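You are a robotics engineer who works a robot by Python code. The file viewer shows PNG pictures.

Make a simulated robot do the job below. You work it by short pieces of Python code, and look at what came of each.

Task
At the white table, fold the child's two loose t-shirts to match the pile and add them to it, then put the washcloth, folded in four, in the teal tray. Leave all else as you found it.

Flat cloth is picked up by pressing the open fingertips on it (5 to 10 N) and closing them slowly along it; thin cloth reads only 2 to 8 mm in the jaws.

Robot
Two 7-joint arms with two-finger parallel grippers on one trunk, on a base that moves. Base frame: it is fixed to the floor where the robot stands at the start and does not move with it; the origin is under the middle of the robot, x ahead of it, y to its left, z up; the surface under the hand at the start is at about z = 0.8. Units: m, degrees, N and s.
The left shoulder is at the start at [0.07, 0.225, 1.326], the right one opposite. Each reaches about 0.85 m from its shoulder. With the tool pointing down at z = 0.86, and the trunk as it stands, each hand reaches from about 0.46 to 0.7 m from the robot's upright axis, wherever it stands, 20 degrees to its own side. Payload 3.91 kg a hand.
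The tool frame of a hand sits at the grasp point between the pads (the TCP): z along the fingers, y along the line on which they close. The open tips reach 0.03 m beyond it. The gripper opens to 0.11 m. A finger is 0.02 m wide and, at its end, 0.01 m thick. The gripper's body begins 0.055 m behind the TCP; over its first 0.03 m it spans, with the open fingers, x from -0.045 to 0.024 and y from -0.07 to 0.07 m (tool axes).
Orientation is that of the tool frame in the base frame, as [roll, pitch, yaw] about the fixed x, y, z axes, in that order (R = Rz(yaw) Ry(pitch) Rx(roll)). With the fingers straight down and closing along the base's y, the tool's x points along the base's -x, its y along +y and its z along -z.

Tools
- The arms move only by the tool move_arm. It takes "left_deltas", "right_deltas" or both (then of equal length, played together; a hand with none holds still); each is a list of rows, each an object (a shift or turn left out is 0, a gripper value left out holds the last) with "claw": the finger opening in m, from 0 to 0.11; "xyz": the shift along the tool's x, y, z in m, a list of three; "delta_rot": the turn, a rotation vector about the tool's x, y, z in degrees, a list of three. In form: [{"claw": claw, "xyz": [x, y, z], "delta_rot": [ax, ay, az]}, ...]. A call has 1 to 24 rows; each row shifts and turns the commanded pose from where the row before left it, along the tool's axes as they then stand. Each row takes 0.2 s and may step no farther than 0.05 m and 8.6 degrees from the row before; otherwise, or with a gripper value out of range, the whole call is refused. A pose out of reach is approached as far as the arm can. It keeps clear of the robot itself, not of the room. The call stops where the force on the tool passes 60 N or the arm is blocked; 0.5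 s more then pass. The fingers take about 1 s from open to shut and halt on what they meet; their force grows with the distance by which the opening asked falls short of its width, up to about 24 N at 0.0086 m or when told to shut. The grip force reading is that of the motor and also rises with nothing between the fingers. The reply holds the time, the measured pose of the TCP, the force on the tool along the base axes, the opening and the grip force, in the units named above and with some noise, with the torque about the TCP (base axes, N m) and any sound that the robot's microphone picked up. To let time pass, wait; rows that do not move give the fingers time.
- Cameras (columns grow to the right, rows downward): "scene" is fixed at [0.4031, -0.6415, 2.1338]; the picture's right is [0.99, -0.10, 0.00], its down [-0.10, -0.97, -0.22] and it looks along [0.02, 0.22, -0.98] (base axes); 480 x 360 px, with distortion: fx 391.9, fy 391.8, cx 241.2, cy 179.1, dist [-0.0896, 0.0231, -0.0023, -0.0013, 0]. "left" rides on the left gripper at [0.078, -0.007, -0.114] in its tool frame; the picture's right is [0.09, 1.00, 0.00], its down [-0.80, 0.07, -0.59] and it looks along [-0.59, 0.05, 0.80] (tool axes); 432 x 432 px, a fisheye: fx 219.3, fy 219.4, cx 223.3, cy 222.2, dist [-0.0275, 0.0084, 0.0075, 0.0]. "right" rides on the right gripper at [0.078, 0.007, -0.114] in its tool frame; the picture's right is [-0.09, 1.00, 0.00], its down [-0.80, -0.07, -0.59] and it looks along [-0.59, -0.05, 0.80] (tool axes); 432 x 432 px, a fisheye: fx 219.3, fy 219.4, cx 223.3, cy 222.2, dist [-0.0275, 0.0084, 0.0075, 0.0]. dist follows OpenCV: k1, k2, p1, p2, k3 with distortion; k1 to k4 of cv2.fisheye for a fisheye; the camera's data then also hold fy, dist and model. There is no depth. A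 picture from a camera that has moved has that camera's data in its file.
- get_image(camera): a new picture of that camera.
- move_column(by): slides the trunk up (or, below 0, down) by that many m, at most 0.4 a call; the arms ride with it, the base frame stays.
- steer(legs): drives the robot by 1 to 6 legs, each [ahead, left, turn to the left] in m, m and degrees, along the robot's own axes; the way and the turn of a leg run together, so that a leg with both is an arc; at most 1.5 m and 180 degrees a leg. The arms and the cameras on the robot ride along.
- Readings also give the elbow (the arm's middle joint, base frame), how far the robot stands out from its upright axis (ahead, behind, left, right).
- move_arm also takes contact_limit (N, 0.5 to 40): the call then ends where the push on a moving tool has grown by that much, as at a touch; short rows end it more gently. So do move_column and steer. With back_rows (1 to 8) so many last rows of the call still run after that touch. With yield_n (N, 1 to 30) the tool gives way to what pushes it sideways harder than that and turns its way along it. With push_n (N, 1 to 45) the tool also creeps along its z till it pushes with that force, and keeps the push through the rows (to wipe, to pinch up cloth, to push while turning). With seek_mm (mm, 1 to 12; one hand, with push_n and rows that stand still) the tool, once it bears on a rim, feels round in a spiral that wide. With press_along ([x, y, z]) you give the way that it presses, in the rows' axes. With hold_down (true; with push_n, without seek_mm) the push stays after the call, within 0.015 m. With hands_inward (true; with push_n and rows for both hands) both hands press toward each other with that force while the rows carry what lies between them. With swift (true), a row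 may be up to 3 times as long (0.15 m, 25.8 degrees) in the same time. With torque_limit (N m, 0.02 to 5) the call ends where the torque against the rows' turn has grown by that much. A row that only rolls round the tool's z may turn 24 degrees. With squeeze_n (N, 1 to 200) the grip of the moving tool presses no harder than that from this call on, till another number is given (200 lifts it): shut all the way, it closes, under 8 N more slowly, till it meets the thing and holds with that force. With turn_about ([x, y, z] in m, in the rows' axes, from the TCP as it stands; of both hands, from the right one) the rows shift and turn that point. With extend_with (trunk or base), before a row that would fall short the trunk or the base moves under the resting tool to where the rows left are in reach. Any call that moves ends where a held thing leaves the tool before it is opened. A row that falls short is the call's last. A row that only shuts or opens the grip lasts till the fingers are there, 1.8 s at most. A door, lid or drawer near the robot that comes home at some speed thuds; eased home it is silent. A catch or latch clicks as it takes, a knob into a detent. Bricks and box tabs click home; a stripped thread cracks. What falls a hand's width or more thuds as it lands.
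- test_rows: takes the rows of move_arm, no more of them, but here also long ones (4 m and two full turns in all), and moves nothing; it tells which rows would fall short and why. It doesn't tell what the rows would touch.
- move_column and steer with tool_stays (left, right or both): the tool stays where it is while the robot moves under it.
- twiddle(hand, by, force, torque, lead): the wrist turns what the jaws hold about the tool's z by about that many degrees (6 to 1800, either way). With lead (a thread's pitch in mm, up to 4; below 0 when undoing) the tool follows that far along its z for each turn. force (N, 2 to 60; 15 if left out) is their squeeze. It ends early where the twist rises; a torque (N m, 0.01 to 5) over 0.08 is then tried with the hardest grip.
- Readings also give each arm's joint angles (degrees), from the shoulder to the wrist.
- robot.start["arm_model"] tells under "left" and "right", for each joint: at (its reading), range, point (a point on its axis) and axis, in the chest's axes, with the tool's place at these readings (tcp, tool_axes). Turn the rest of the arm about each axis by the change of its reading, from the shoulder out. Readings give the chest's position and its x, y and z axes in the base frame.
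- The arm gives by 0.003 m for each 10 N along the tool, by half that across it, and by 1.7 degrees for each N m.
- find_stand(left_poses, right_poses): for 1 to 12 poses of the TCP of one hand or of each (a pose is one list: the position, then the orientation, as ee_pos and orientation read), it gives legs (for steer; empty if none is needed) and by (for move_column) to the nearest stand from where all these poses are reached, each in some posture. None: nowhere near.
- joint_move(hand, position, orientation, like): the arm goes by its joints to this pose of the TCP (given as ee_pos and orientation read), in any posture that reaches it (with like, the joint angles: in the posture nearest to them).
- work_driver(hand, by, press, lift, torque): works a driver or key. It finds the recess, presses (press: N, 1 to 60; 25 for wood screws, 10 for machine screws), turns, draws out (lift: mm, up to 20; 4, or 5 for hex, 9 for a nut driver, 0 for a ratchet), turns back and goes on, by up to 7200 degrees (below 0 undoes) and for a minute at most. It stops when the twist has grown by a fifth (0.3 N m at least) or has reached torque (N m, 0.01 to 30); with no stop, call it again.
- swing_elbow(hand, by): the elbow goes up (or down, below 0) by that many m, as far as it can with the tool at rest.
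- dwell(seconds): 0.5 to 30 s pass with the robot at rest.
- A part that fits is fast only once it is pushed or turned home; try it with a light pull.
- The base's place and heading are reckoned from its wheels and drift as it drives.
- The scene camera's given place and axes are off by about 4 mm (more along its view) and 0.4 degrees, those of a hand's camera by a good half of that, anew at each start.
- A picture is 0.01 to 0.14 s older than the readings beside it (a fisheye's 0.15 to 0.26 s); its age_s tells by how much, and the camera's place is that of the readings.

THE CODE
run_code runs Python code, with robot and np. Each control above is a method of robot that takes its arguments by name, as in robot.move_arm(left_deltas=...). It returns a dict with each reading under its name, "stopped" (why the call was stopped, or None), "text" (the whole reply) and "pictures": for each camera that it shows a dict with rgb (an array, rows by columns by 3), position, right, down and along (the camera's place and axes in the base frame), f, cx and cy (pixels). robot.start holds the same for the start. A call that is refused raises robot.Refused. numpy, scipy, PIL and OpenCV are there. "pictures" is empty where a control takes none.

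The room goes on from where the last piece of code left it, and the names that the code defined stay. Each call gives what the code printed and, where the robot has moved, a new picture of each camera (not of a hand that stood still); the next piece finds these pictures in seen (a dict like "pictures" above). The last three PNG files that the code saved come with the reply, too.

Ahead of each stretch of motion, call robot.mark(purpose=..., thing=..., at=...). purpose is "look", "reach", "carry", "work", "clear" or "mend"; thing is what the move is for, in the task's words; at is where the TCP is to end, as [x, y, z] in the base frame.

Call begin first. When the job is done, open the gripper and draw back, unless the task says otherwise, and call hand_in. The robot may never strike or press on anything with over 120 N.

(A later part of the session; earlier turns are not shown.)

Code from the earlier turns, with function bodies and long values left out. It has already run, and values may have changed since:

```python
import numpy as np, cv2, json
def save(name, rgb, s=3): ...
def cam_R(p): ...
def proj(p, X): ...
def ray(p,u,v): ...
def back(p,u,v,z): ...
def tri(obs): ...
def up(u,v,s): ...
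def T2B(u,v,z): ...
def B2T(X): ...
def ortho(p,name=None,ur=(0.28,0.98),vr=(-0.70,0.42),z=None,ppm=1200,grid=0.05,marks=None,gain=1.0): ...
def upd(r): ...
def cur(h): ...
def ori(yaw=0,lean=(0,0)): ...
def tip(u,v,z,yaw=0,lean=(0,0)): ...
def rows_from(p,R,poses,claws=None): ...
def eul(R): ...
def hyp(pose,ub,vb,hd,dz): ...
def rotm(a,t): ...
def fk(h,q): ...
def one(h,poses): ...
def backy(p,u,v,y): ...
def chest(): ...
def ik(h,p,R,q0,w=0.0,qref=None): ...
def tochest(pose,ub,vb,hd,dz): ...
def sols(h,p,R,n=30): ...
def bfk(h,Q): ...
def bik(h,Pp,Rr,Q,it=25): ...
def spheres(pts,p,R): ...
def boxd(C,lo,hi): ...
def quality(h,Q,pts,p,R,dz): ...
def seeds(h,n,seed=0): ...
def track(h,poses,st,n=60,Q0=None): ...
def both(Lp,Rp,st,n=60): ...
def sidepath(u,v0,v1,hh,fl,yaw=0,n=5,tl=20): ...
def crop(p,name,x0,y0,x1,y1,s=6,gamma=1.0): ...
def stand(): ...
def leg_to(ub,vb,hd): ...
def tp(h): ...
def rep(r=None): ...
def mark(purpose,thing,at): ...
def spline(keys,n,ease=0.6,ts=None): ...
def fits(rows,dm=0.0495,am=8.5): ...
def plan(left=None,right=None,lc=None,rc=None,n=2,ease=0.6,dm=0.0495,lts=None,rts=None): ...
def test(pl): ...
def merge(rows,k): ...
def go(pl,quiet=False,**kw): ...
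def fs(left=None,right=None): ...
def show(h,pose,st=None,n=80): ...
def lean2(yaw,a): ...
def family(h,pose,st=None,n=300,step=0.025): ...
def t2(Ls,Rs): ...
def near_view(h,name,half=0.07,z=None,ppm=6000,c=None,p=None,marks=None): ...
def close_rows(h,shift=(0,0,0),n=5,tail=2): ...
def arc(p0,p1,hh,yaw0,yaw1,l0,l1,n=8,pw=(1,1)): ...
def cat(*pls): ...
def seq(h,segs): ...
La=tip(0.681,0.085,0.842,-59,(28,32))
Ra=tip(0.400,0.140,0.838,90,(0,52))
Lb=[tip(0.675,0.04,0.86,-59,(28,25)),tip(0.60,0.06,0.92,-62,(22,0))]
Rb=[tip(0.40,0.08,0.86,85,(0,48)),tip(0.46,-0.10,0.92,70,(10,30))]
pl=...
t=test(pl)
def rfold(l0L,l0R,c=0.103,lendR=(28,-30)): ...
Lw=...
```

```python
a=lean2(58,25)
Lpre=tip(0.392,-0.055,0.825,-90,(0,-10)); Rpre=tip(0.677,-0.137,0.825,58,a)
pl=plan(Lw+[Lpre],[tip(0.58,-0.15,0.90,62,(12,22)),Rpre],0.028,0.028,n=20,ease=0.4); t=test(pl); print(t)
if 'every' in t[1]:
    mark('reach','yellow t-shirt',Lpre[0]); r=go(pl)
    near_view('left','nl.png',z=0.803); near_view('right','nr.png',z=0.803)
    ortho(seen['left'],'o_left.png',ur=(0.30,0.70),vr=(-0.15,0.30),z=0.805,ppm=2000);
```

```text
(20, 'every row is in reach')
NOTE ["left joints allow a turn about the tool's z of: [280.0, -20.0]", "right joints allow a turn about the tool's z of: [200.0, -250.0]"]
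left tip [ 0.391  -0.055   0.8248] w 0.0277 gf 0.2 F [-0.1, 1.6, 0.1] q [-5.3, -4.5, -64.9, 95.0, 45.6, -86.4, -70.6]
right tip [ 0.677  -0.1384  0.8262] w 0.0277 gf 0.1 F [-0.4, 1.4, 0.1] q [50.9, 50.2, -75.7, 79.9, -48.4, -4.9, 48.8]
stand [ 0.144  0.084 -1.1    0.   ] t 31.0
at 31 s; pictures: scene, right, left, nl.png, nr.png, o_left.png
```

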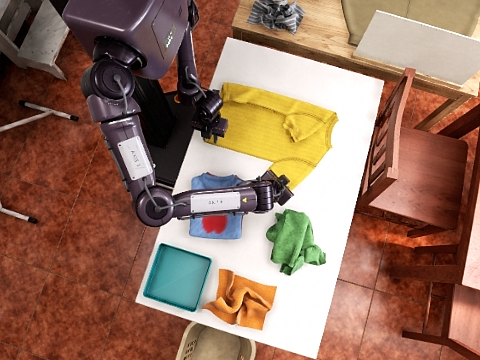

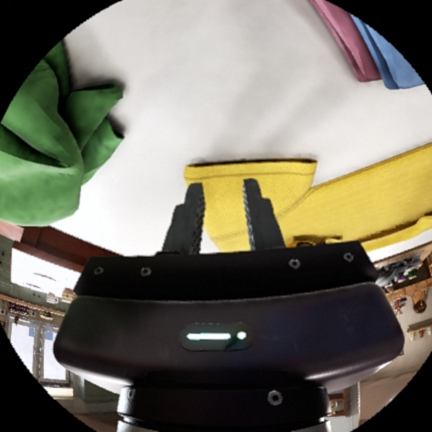

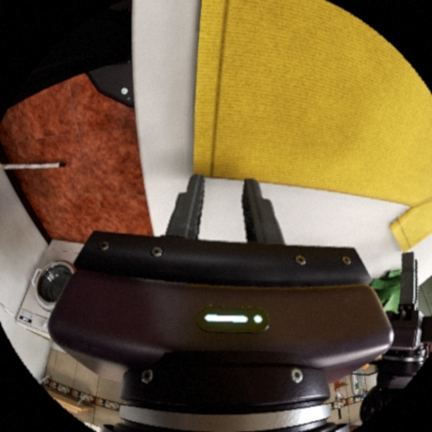

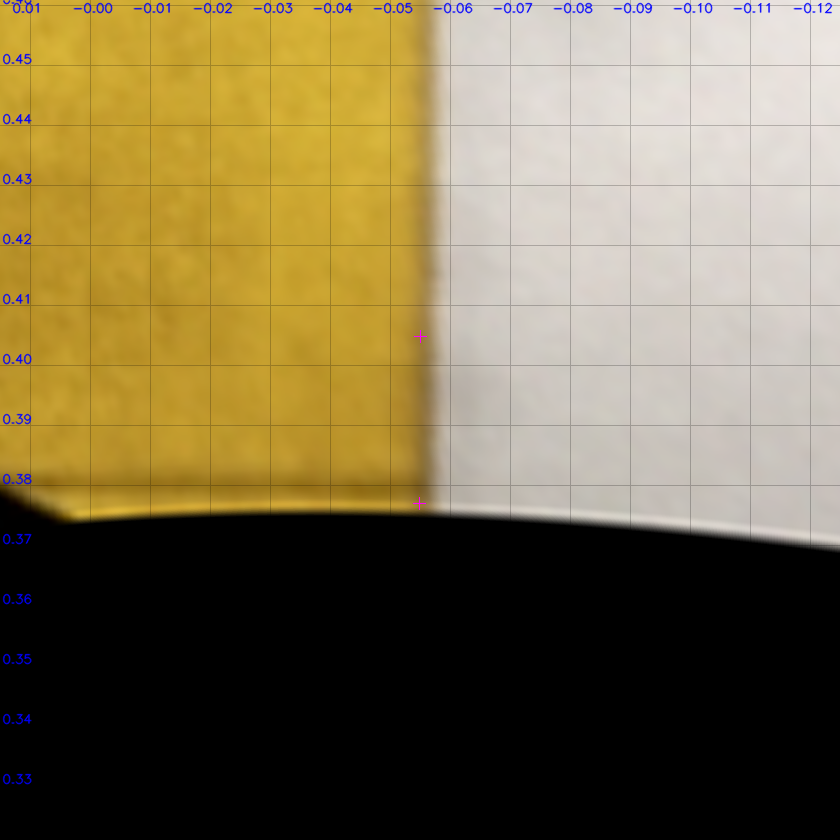

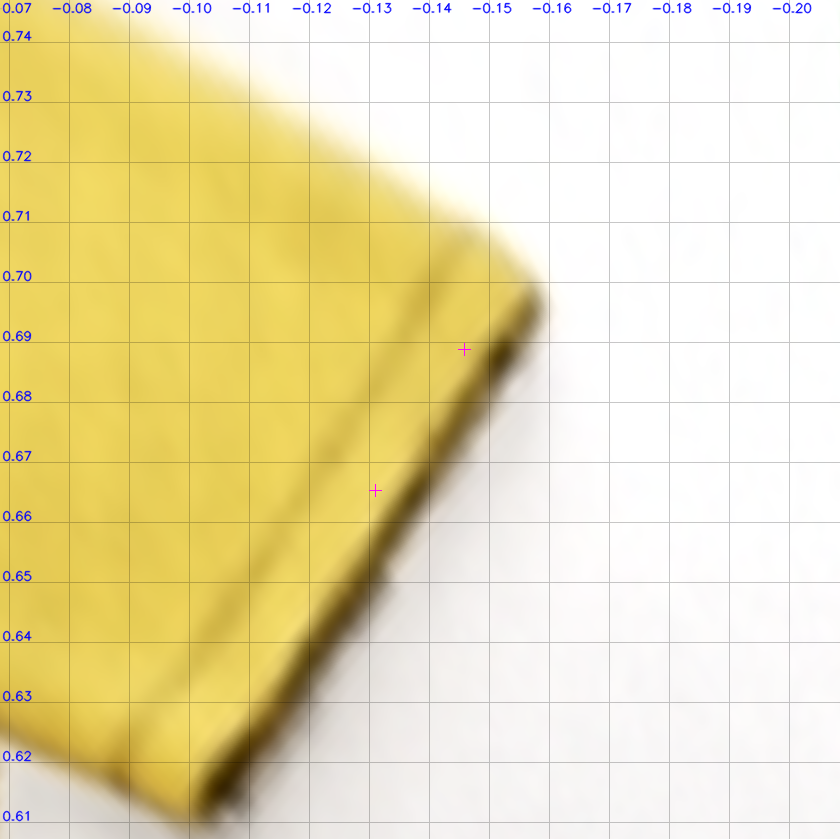

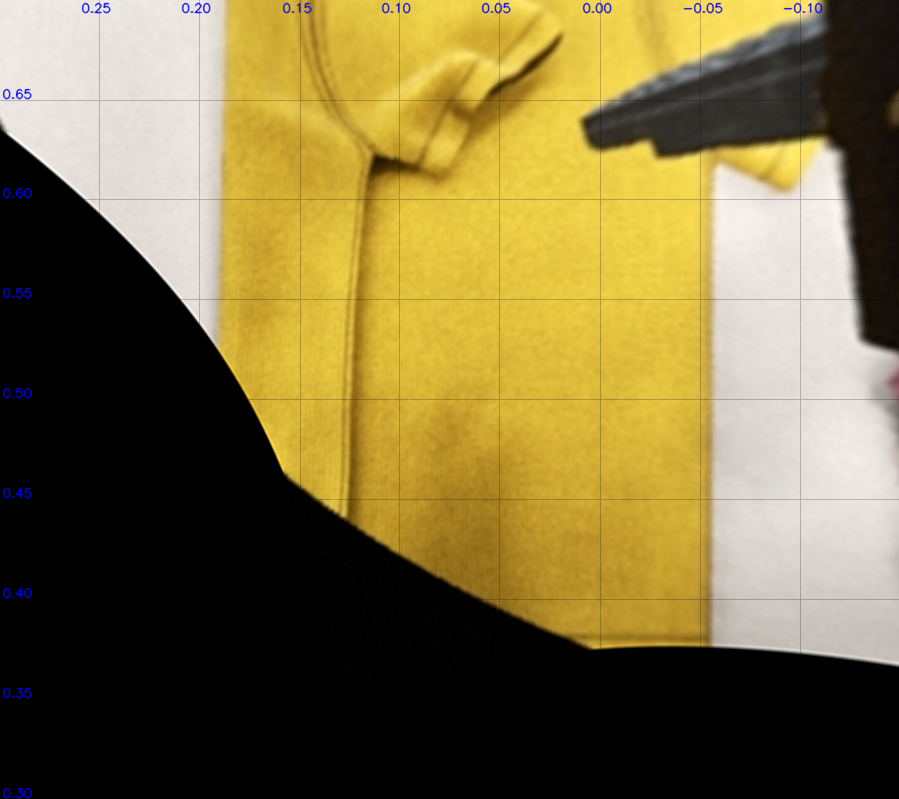

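```python
print(r['pictures'].keys())
def pic(c):
    q=robot.get_image(camera=c); return q['pictures'][c]
near_view('left','nl.png',z=0.803); near_view('right','nr.png',z=0.803)
ortho(seen['scene'],'o_scene.png',ur=(0.30,0.88),vr=(-0.22,0.32),z=0.805,ppm=1700);
G1=dict(seen['right'])
```

```text
dict_keys([])
at 31 s; pictures: nl.png, nr.png, o_scene.png
```

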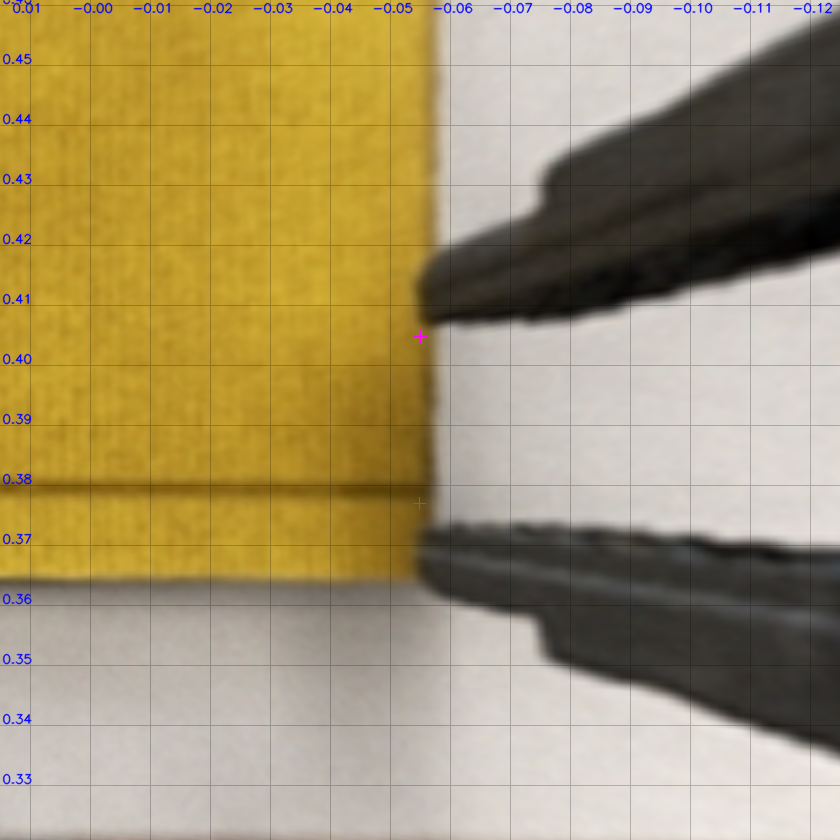

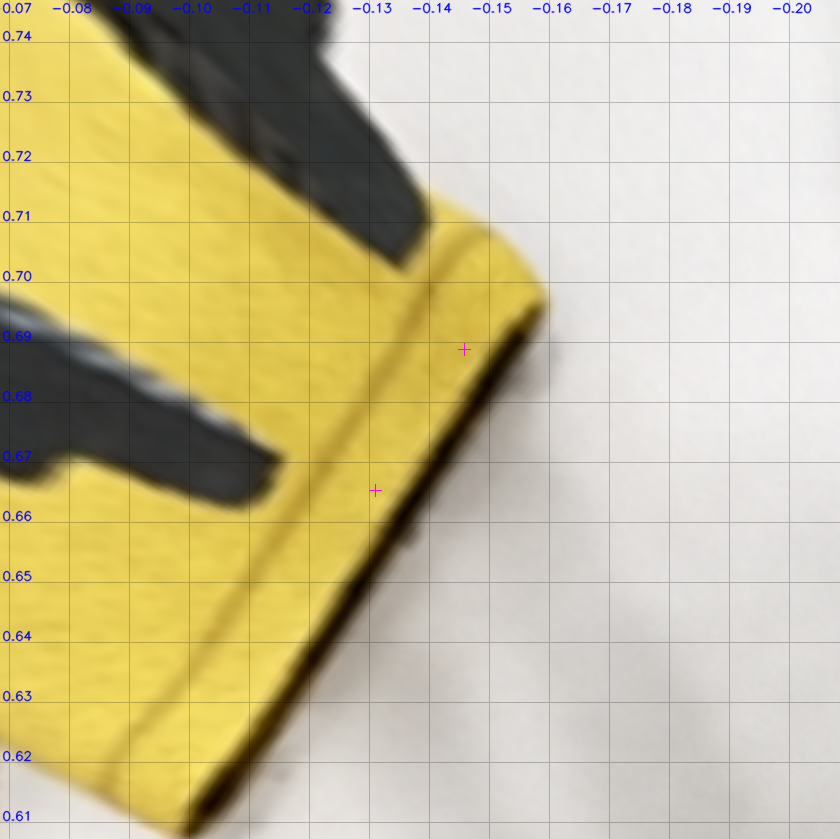

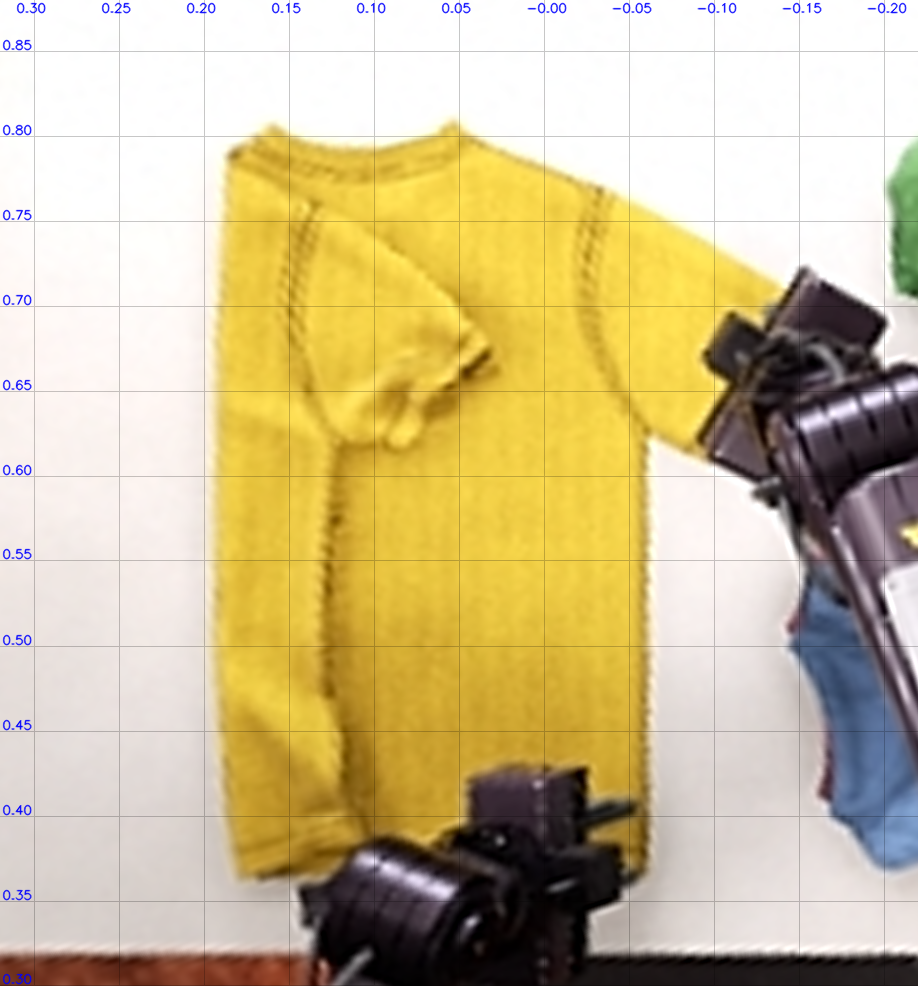

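```python
Lg=tip(0.3905,-0.051,0.806,-90,(0,-10)); Rg=tip(0.6845,-0.129,0.809,58,lean2(58,25))
mark('reach','yellow t-shirt',Rg[0])
go(plan([Lg],[Rg],n=2),quiet=True)
r=go({'left_deltas':[{}]*2,'right_deltas':[{}]*2},push_n=7)
mark('work','yellow t-shirt',Rg[0])
r=go({'left_deltas':close_rows('left',(0.011,0,0),4,3),'right_deltas':close_rows('right',(0,0,0),4,3)},push_n=7)
```

```text
NOTE ["left joints allow a turn about the tool's z of: [280.0, -10.0]", "right joints allow a turn about the tool's z of: [210.0, -250.0]"]
NOTE ["left joints allow a turn about the tool's z of: [280.0, -10.0]", "right joints allow a turn about the tool's z of: [210.0, -250.0]"]
left tip [ 0.3903 -0.051   0.8042] w 0.0277 gf 0.1 F [0.7, 0.7, 3.5] q [-8.4, -5.5, -61.5, 92.5, 43.3, -82.2, -71.6]
right tip [ 0.6859 -0.1263  0.806 ] w 0.0277 gf 0.1 F [-1.0, 1.1, 4.6] q [50.2, 45.9, -76.4, 74.2, -46.7, -4.2, 47.0]
stand [ 0.144  0.084 -1.1    0.   ] t 32.7
NOTE ["left joints allow a turn about the tool's z of: [280.0, 0.0]", "right joints allow a turn about the tool's z of: [210.0, -250.0]"]
left tip [ 0.4003 -0.0522  0.8039] w 0.0038 gf 24.3 F [-1.1, 2.7, 7.6] q [-7.8, -6.7, -59.7, 91.2, 42.0, -82.4, -72.1]
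right tip [ 0.6874 -0.1254  0.8059] w 0.0038 gf 6.5 F [-1.9, 1.2, 7.5] q [50.2, 45.5, -76.4, 73.6, -46.6, -4.0, 46.8]
stand [ 0.144  0.084 -1.1    0.   ] t 34.5
at 35 s; pictures: scene, right, left
```

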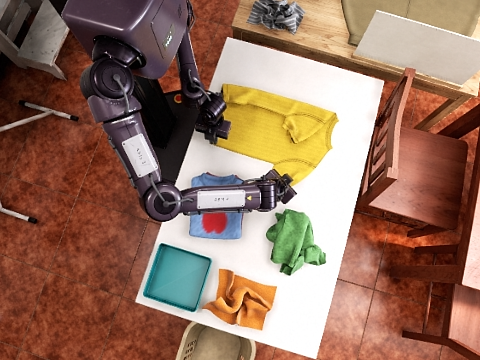

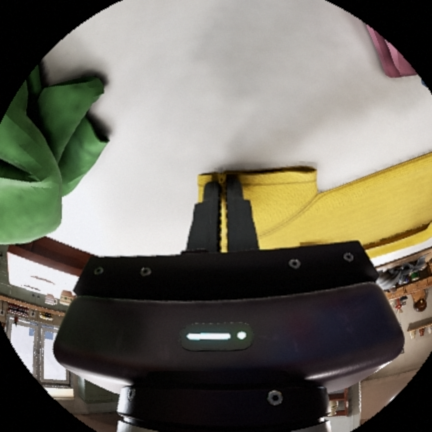

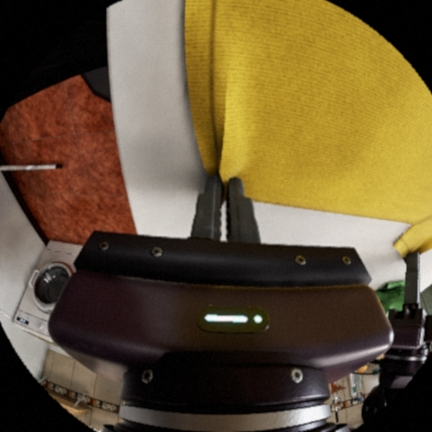

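```python
for mid in ((-5,-28,-42),(-8,-36,-46),(0,-22,-40)):
    Lk=[tip(0.400,-0.035,0.828,-90,(0,-15+mid[0])),tip(0.400,-0.005,0.850,-90,(0,mid[1])),tip(0.400,0.023,0.855,-90,(0,mid[2])),tip(0.400,0.050,0.845,-90,(0,-52))]
    Rk=[tip(0.685,-0.088,0.855,58,(20,12)),tip(0.684,-0.012,0.905,58,(25,-3)),tip(0.683,0.048,0.897,58,(28,-18)),tip(0.682,0.103,0.848,58,(28,-30))]
    pl=plan(Lk,Rk,n=14,lts=np.arange(5),rts=np.arange(5),ease=0.4); t=test(pl); print(t)
    if 'every' in t[1]:
        mark('work','yellow t-shirt',Rk[-1][0]); r=go(pl); break
sc_=pic('scene'); ortho(sc_,'o_scene.png',ur=(0.30,0.88),vr=(-0.22,0.32),z=0.805,ppm=1700);
ortho(pic('right'),'o_right.png',ur=(0.40,0.88),vr=(-0.12,0.28),z=0.808,ppm=2000);
```

```text
(14, 'every row is in reach')
NOTE ["left joints allow a turn about the tool's z of: [190.0, -180.0]", "right joints allow a turn about the tool's z of: [170.0, -70.0]"]
left tip [0.4002 0.0501 0.8417] w 0.0034 gf 23.5 F [0.7, 1.0, 1.7] q [-20.5, 19.5, -18.5, 108.0, -63.6, -24.5, -3.2]
right tip [0.6819 0.1042 0.8432] w 0.0034 gf 6.4 F [0.6, 1.1, 0.0] q [43.2, -8.2, -71.7, 53.0, -35.4, -91.5, 38.2]
stand [ 0.144  0.084 -1.1    0.   ] t 41.7
at 42 s; pictures: scene, right, left, o_scene.png, o_right.png
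```

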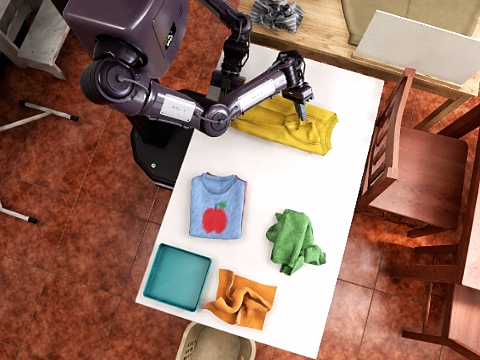

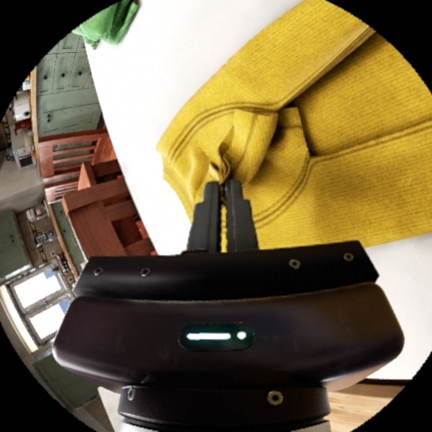

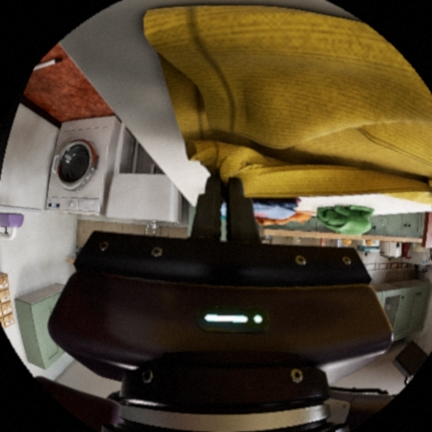

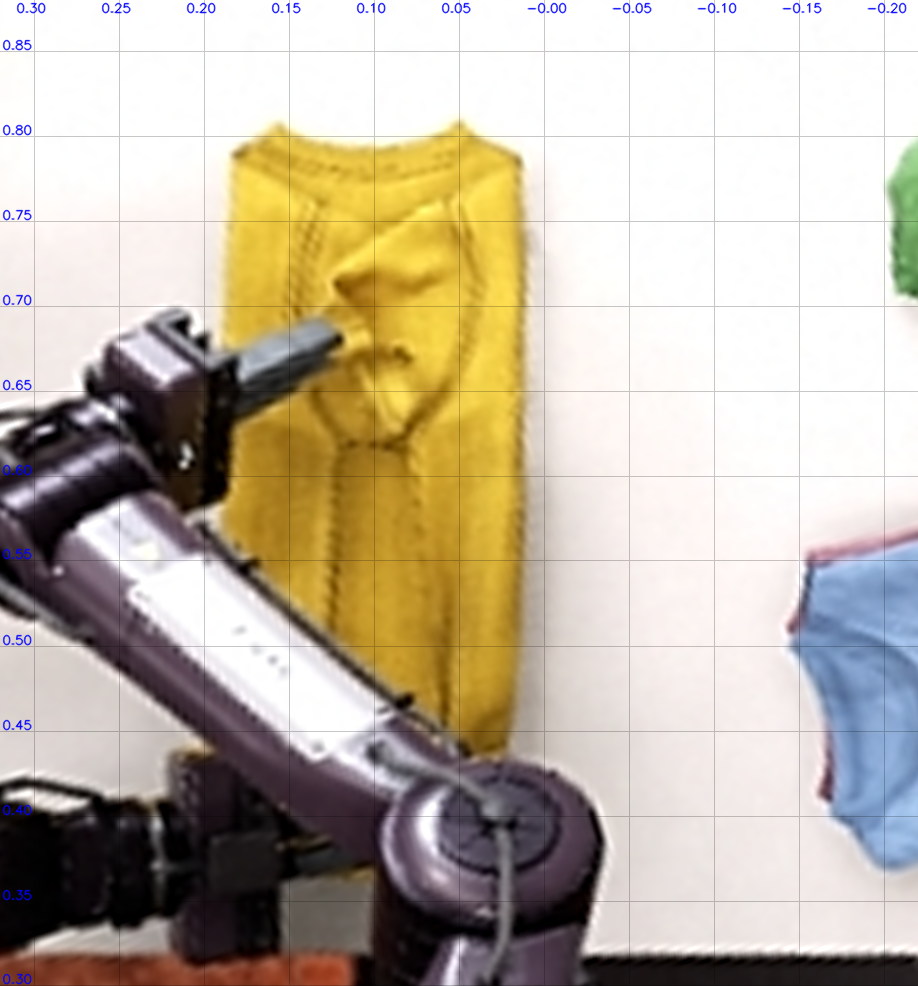

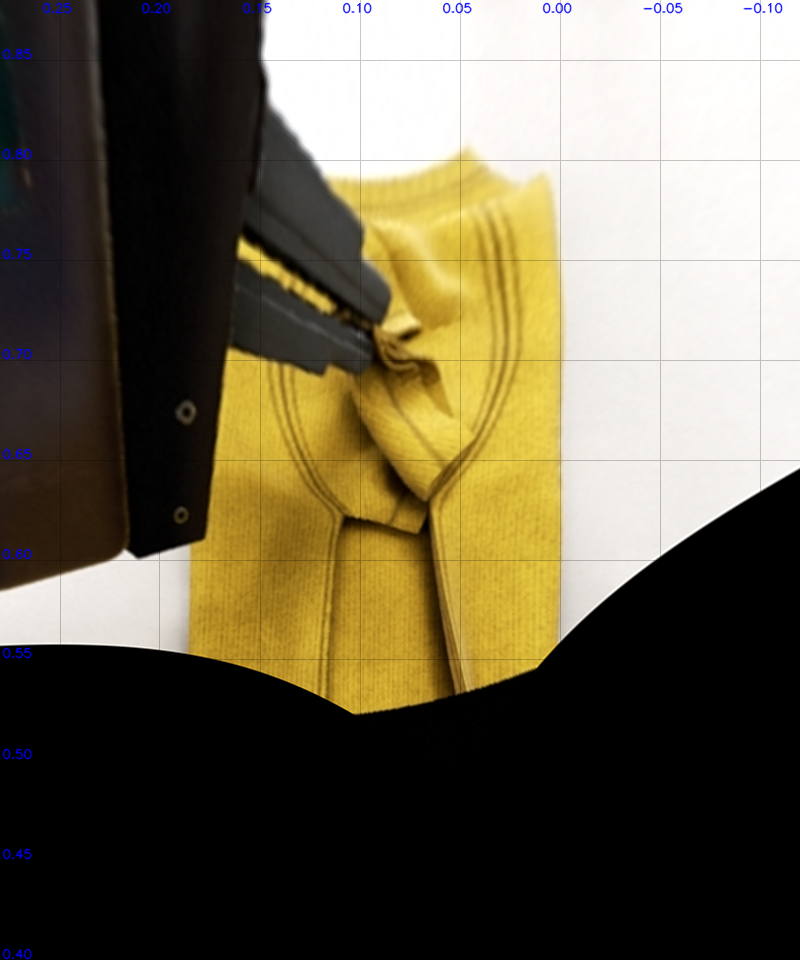

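```python
La=tip(0.396,0.060,0.835,-90,(0,-52)); Ra=tip(0.682,0.122,0.840,58,(28,-30))
Lb=[tip(0.394,0.105,0.826,-90,(0,-50))]; Rb=[tip(0.680,0.165,0.838,58,(30,-22))]
Lc=[tip(0.395,0.16,0.85,-85,(0,-35)),tip(0.39,0.20,0.89,-70,(0,-10))]; Rc=[tip(0.66,0.16,0.88,58,(30,-12)),tip(0.60,0.07,0.91,58,(22,5))]
pl={'left_deltas':seq('left',[([La],4,0.017,0),(Lb,3,0.017,0),(Lc,7,0.04,0.3)]),'right_deltas':seq('right',[([Ra],4,0.02,0),(Rb,3,0.02,0),(Rc,7,0.04,0.3)])}
print([fits(v) for v in pl.values()]); t=test(pl); print(t)
if 'every' in t[1]:
    mark('clear','yellow t-shirt',Rc[-1][0]); r=go(pl)
    ortho(pic('scene'),'o_scene.png',ur=(0.30,0.88),vr=(-0.22,0.32),z=0.805,ppm=1700);
    ortho(pic('left'),'o_left.png',ur=(0.30,0.70),vr=(-0.08,0.28),z=0.806,ppm=2200);
```

```text
[True, True]
(14, 'every row is in reach')
NOTE ["left joints allow a turn about the tool's z of: [260.0, -80.0]", "right joints allow a turn about the tool's z of: [260.0, -230.0]"]
left tip [0.3889 0.2004 0.891 ] w 0.0395 gf 0.0 F [-0.2, -0.2, 0.2] q [29.2, 50.9, -64.6, 133.1, -84.0, -40.5, 89.1]
right tip [0.5996 0.0696 0.9096] w 0.0407 gf 0.1 F [-0.9, 1.2, -0.9] q [8.1, 5.9, -29.0, 105.7, -56.3, -86.4, 27.3]
stand [ 0.144  0.084 -1.1    0.   ] t 45.6
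at 46 s; pictures: scene, right, left, o_scene.png, o_left.png
```

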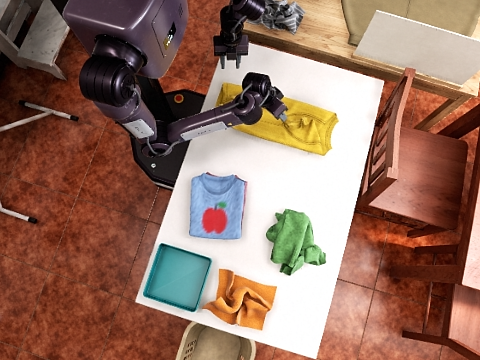

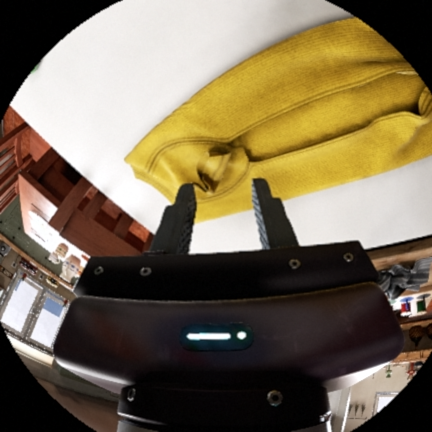

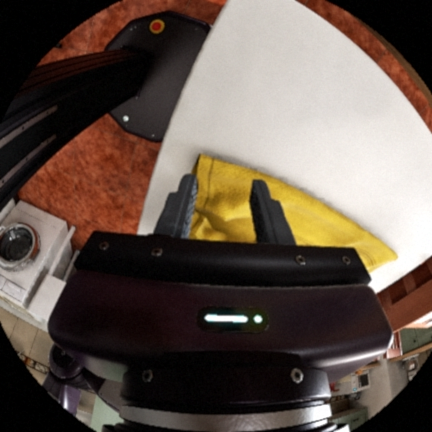

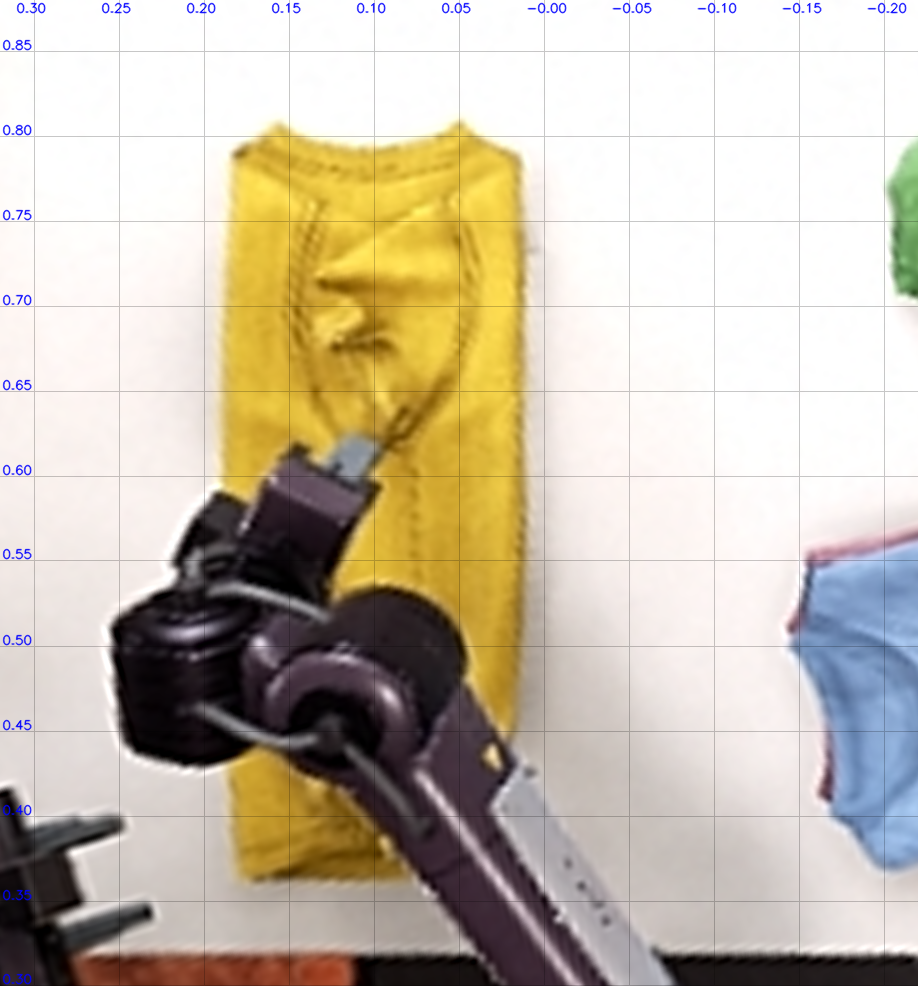

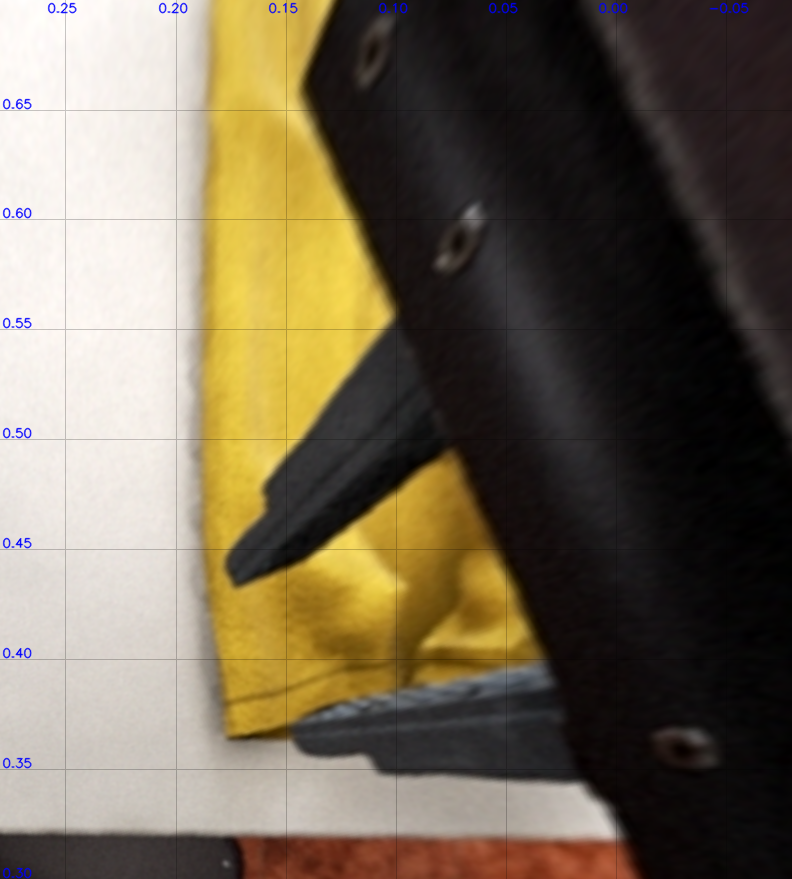

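```python
crop(seen['right'],'c1.png',140,100,290,230,7,0.8)
crop(seen['scene'],'c2.png',270,100,345,160,13,1.0)
ortho(seen['right'],'o_right.png',ur=(0.33,0.85),vr=(-0.06,0.26),z=0.81,ppm=2000);
```

```text
at 46 s; pictures: c1.png, c2.png, o_right.png
```

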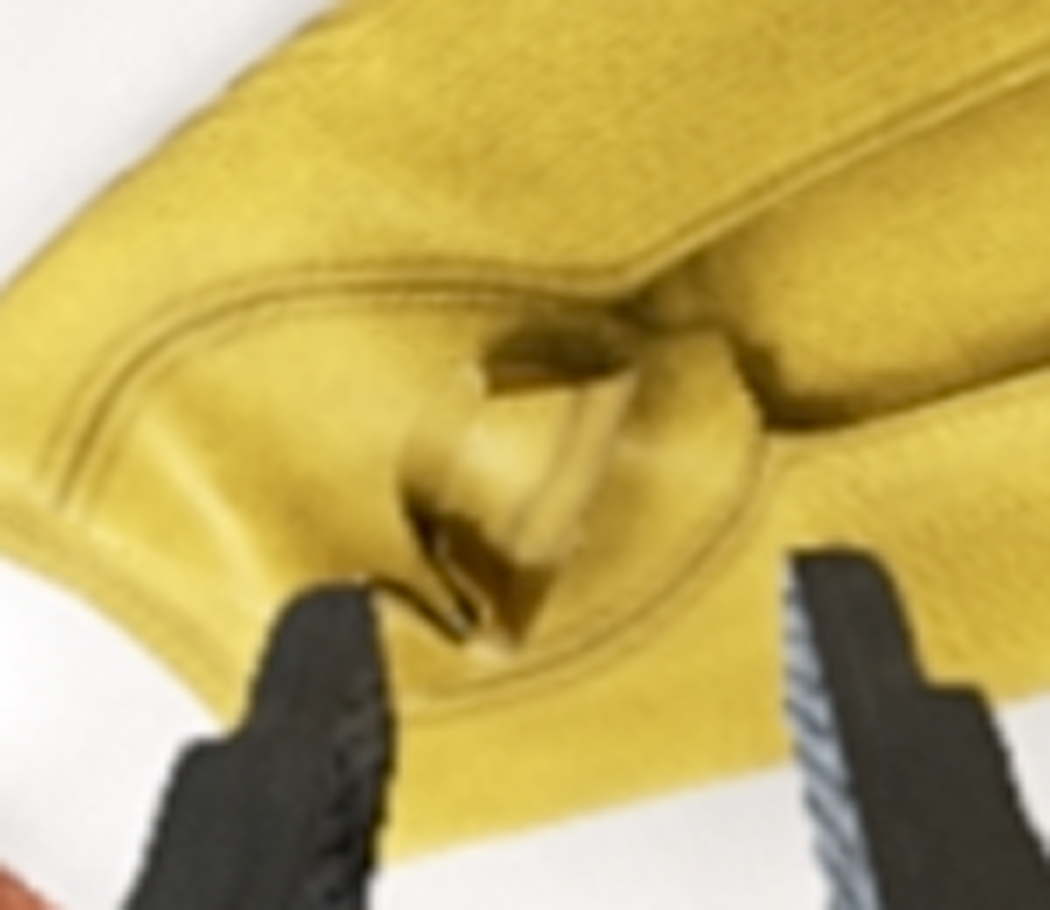

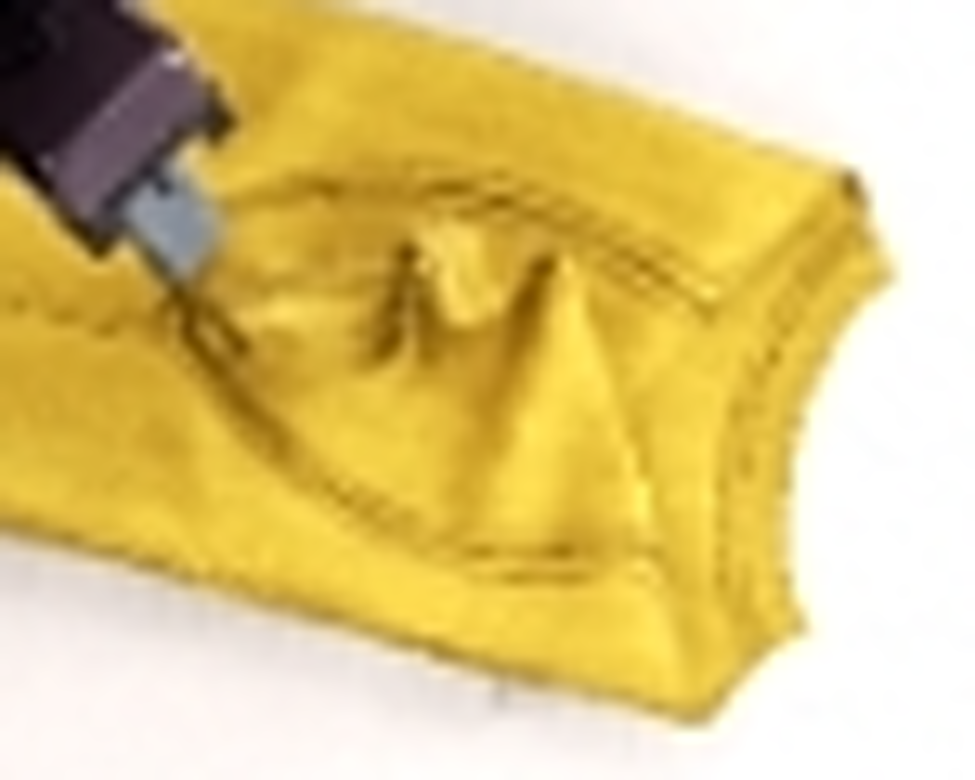

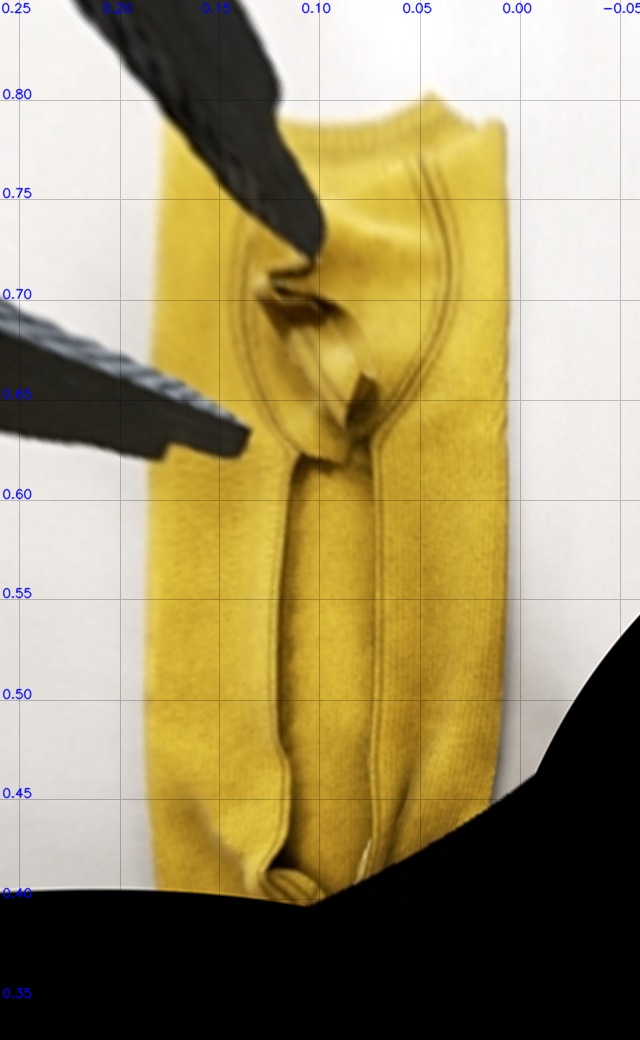

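```python
def hem_pose(h,u,v,z,a=25,yaw=45):
    y=-yaw if h=='left' else yaw
    return tip(u,v,z,y,lean2(y,a))
Lpre=hem_pose('left',0.386,0.155,0.835); Rpre=hem_pose('right',0.386,0.042,0.835)
for fl in (12,20):
    Rw=[tip(0.66,0.035,0.855,70,(fl+3,5)),tip(0.677,0.06,0.829,72,(fl,3)),tip(0.675,0.11,0.827,72,(fl,3)),tip(0.672,0.16,0.828,72,(fl,3)),tip(0.63,0.14,0.885,65,(fl+4,8)),tip(0.48,0.04,0.885,50,(20,18)),Rpre]
    Lw=[tip(0.385,0.19,0.875,-55,(12,-15)),Lpre]
    pl=plan(Lw,Rw,0.032,0.02,n=20,ease=0.4)
    for rw in pl['right_deltas'][12:]: rw['claw']=0.032
    t=test(pl); print(fl,t)
    if 'every' in t[1]:
        mark('work','yellow t-shirt',Rpre[0]); r=go(pl)
        ortho(pic('scene'),'o_scene.png',ur=(0.30,0.88),vr=(-0.22,0.32),z=0.805,ppm=1700);
        near_view('left','nl.png',z=0.808,p=pic('left')); near_view('right','nr.png',z=0.808,p=pic('right'))
        break
```

```text
12 (20, 'every row is in reach')
NOTE ["left joints allow a turn about the tool's z of: [270.0, -210.0]", "right joints allow a turn about the tool's z of: [140.0, -280.0]"]
left tip [0.3865 0.1535 0.8347] w 0.0315 gf 0.2 F [0.4, 1.3, 0.5] q [10.1, 57.8, -80.2, 129.5, -2.7, -54.1, 46.3]
right tip [0.3861 0.0426 0.8349] w 0.0327 gf 0.1 F [1.0, 0.9, -1.1] q [-20.2, 42.7, -51.2, 127.5, 0.3, -57.4, 17.5]
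stand [ 1.44e-01  8.40e-02 -1.10e+00  1.00e-03] t 50.1
at 50 s; pictures: scene, right, left, o_scene.png, nl.png, nr.png
```

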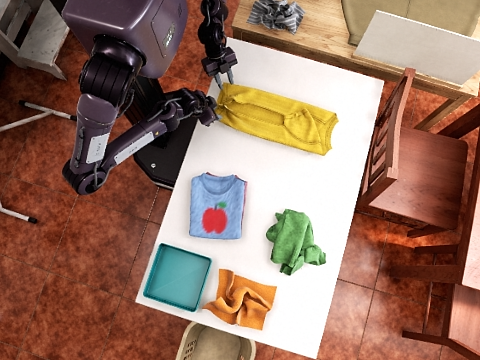

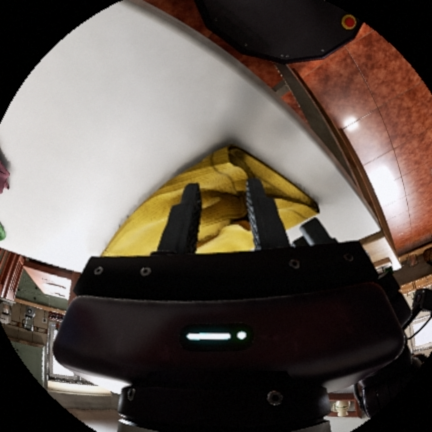

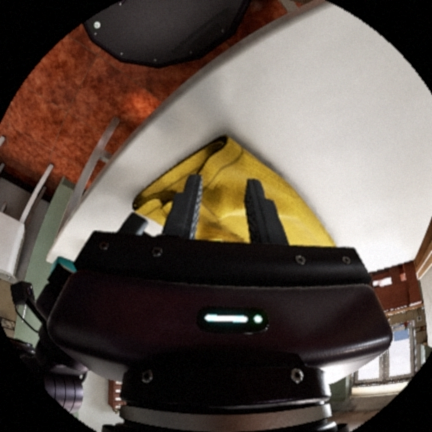

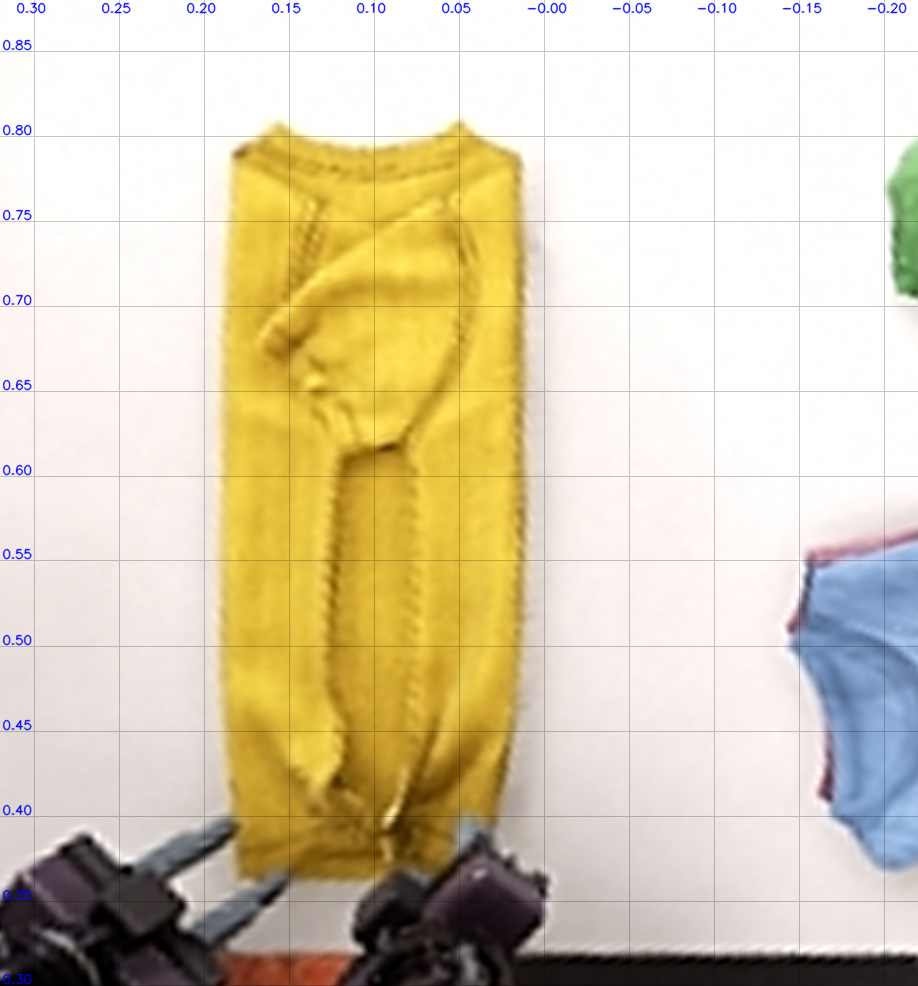

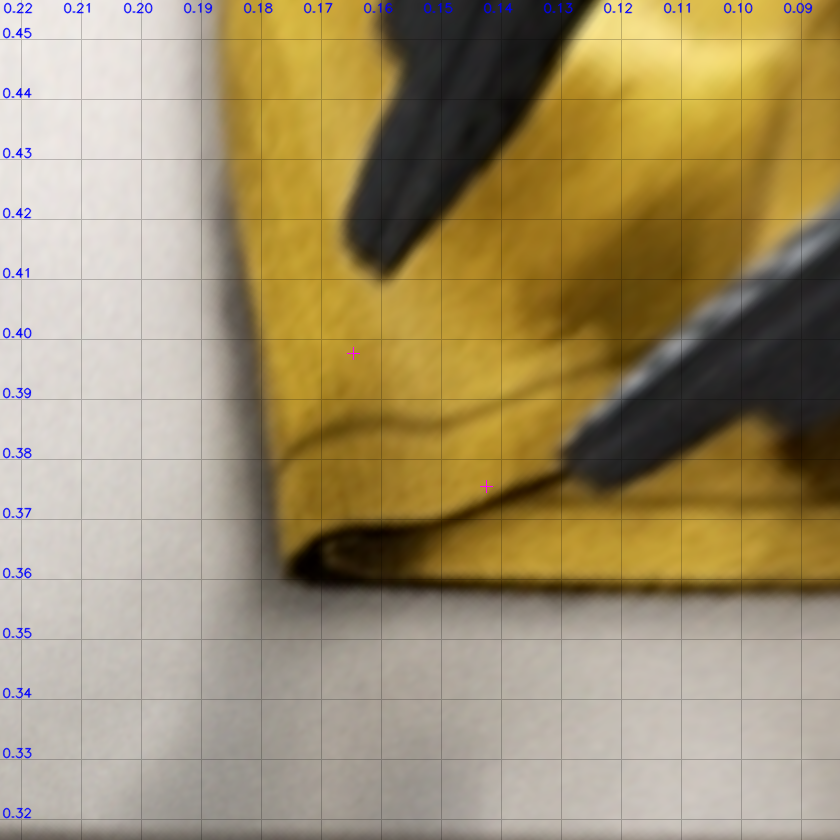

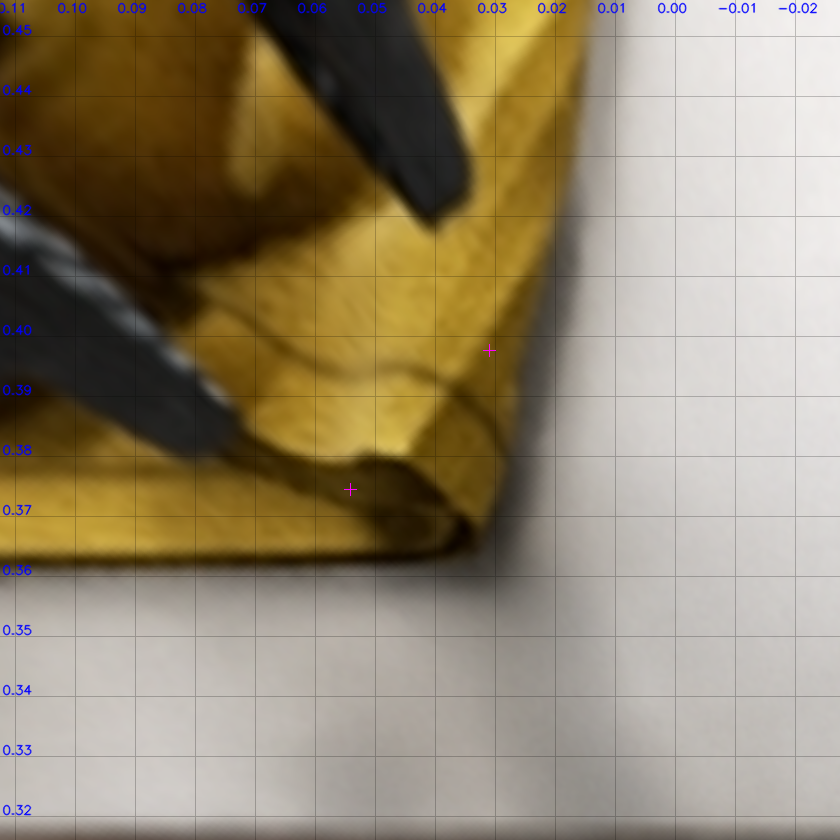

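```python
def half_keys(h,u0,v0,yaw,a,uend,lend=-15):
    s=-1 if h=='left' else 1
    l0=lean2(s*yaw,a)
    ks=[(u0+0.03,0.852,l0[0]),(u0+0.10,0.935,l0[0]*0.7),(u0+0.19,0.975,l0[0]*0.3),(uend-0.065,0.935,lend*0.5),(uend,0.858,lend)]
    return [tip(u,v0,z,s*(yaw+(70-yaw)*(i+1)/5),(l,s*max(abs(l0[1]),20))) for i,(u,z,l) in enumerate(ks)]
for yaw in (45,55,65):
    Lg=hem_pose('left',0.391,0.150,0.81,25,yaw); Rg=hem_pose('right',0.393,0.055,0.81,25,yaw)
    print(yaw,t2([Lg]+half_keys('left',0.391,0.150,yaw,25,0.727),[Rg]+half_keys('right',0.393,0.055,yaw,25,0.727)))
```

```text
45 every row is in reach
55 every row is in reach
65 every row is in reach
at 50 s; pictures: scene
```

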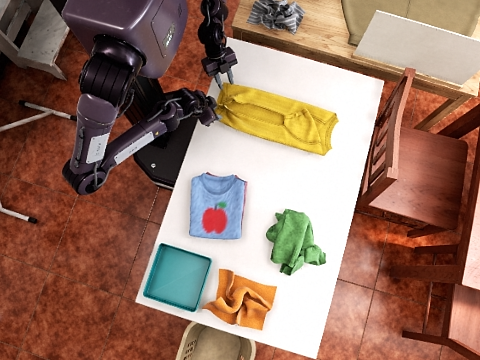

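```python
Lg=hem_pose('left',0.390,0.151,0.813,25,50); Rg=hem_pose('right',0.393,0.054,0.813,25,50)
mark('reach','yellow t-shirt',Lg[0])
go(plan([Lg],[Rg],n=2),quiet=True)
r=go({'left_deltas':[{}]*3,'right_deltas':[{}]*3},push_n=8)
mark('work','yellow t-shirt',Lg[0])
r=go({'left_deltas':close_rows('left',(0,0,0),4,3),'right_deltas':close_rows('right',(0,0,0),4,3)},push_n=8)
```

```text
NOTE ["left joints allow a turn about the tool's z of: [260.0, -210.0]", "right joints allow a turn about the tool's z of: [140.0, -280.0]"]
NOTE ["left joints allow a turn about the tool's z of: [260.0, -210.0]", "right joints allow a turn about the tool's z of: [130.0, -280.0]"]
left tip [0.3916 0.1487 0.8073] w 0.0315 gf 0.0 F [0.2, 0.7, 2.6] q [11.1, 55.3, -80.3, 123.6, -5.4, -49.5, 43.7]
right tip [0.3953 0.0569 0.8077] w 0.0312 gf 0.1 F [-0.7, 0.7, 6.6] q [-17.6, 38.0, -49.4, 120.8, -8.4, -55.1, 17.8]
stand [ 1.44e-01  8.40e-02 -1.10e+00  1.00e-03] t 52.5
NOTE ["left joints allow a turn about the tool's z of: [260.0, -210.0]", "right joints allow a turn about the tool's z of: [130.0, -280.0]"]
left tip [0.393  0.1479 0.8066] w 0.0034 gf 23.8 F [-0.2, 1.8, 7.9] q [11.1, 55.0, -80.3, 123.3, -5.2, -49.5, 43.3]
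right tip [0.396  0.0581 0.8075] w 0.0084 gf 4.2 F [0.2, 0.7, 9.0] q [-17.3, 38.0, -50.0, 120.6, -7.5, -55.0, 17.2]
stand [ 1.44e-01  8.40e-02 -1.10e+00  1.00e-03] t 60.6
at 61 s; pictures: scene, right, left
```

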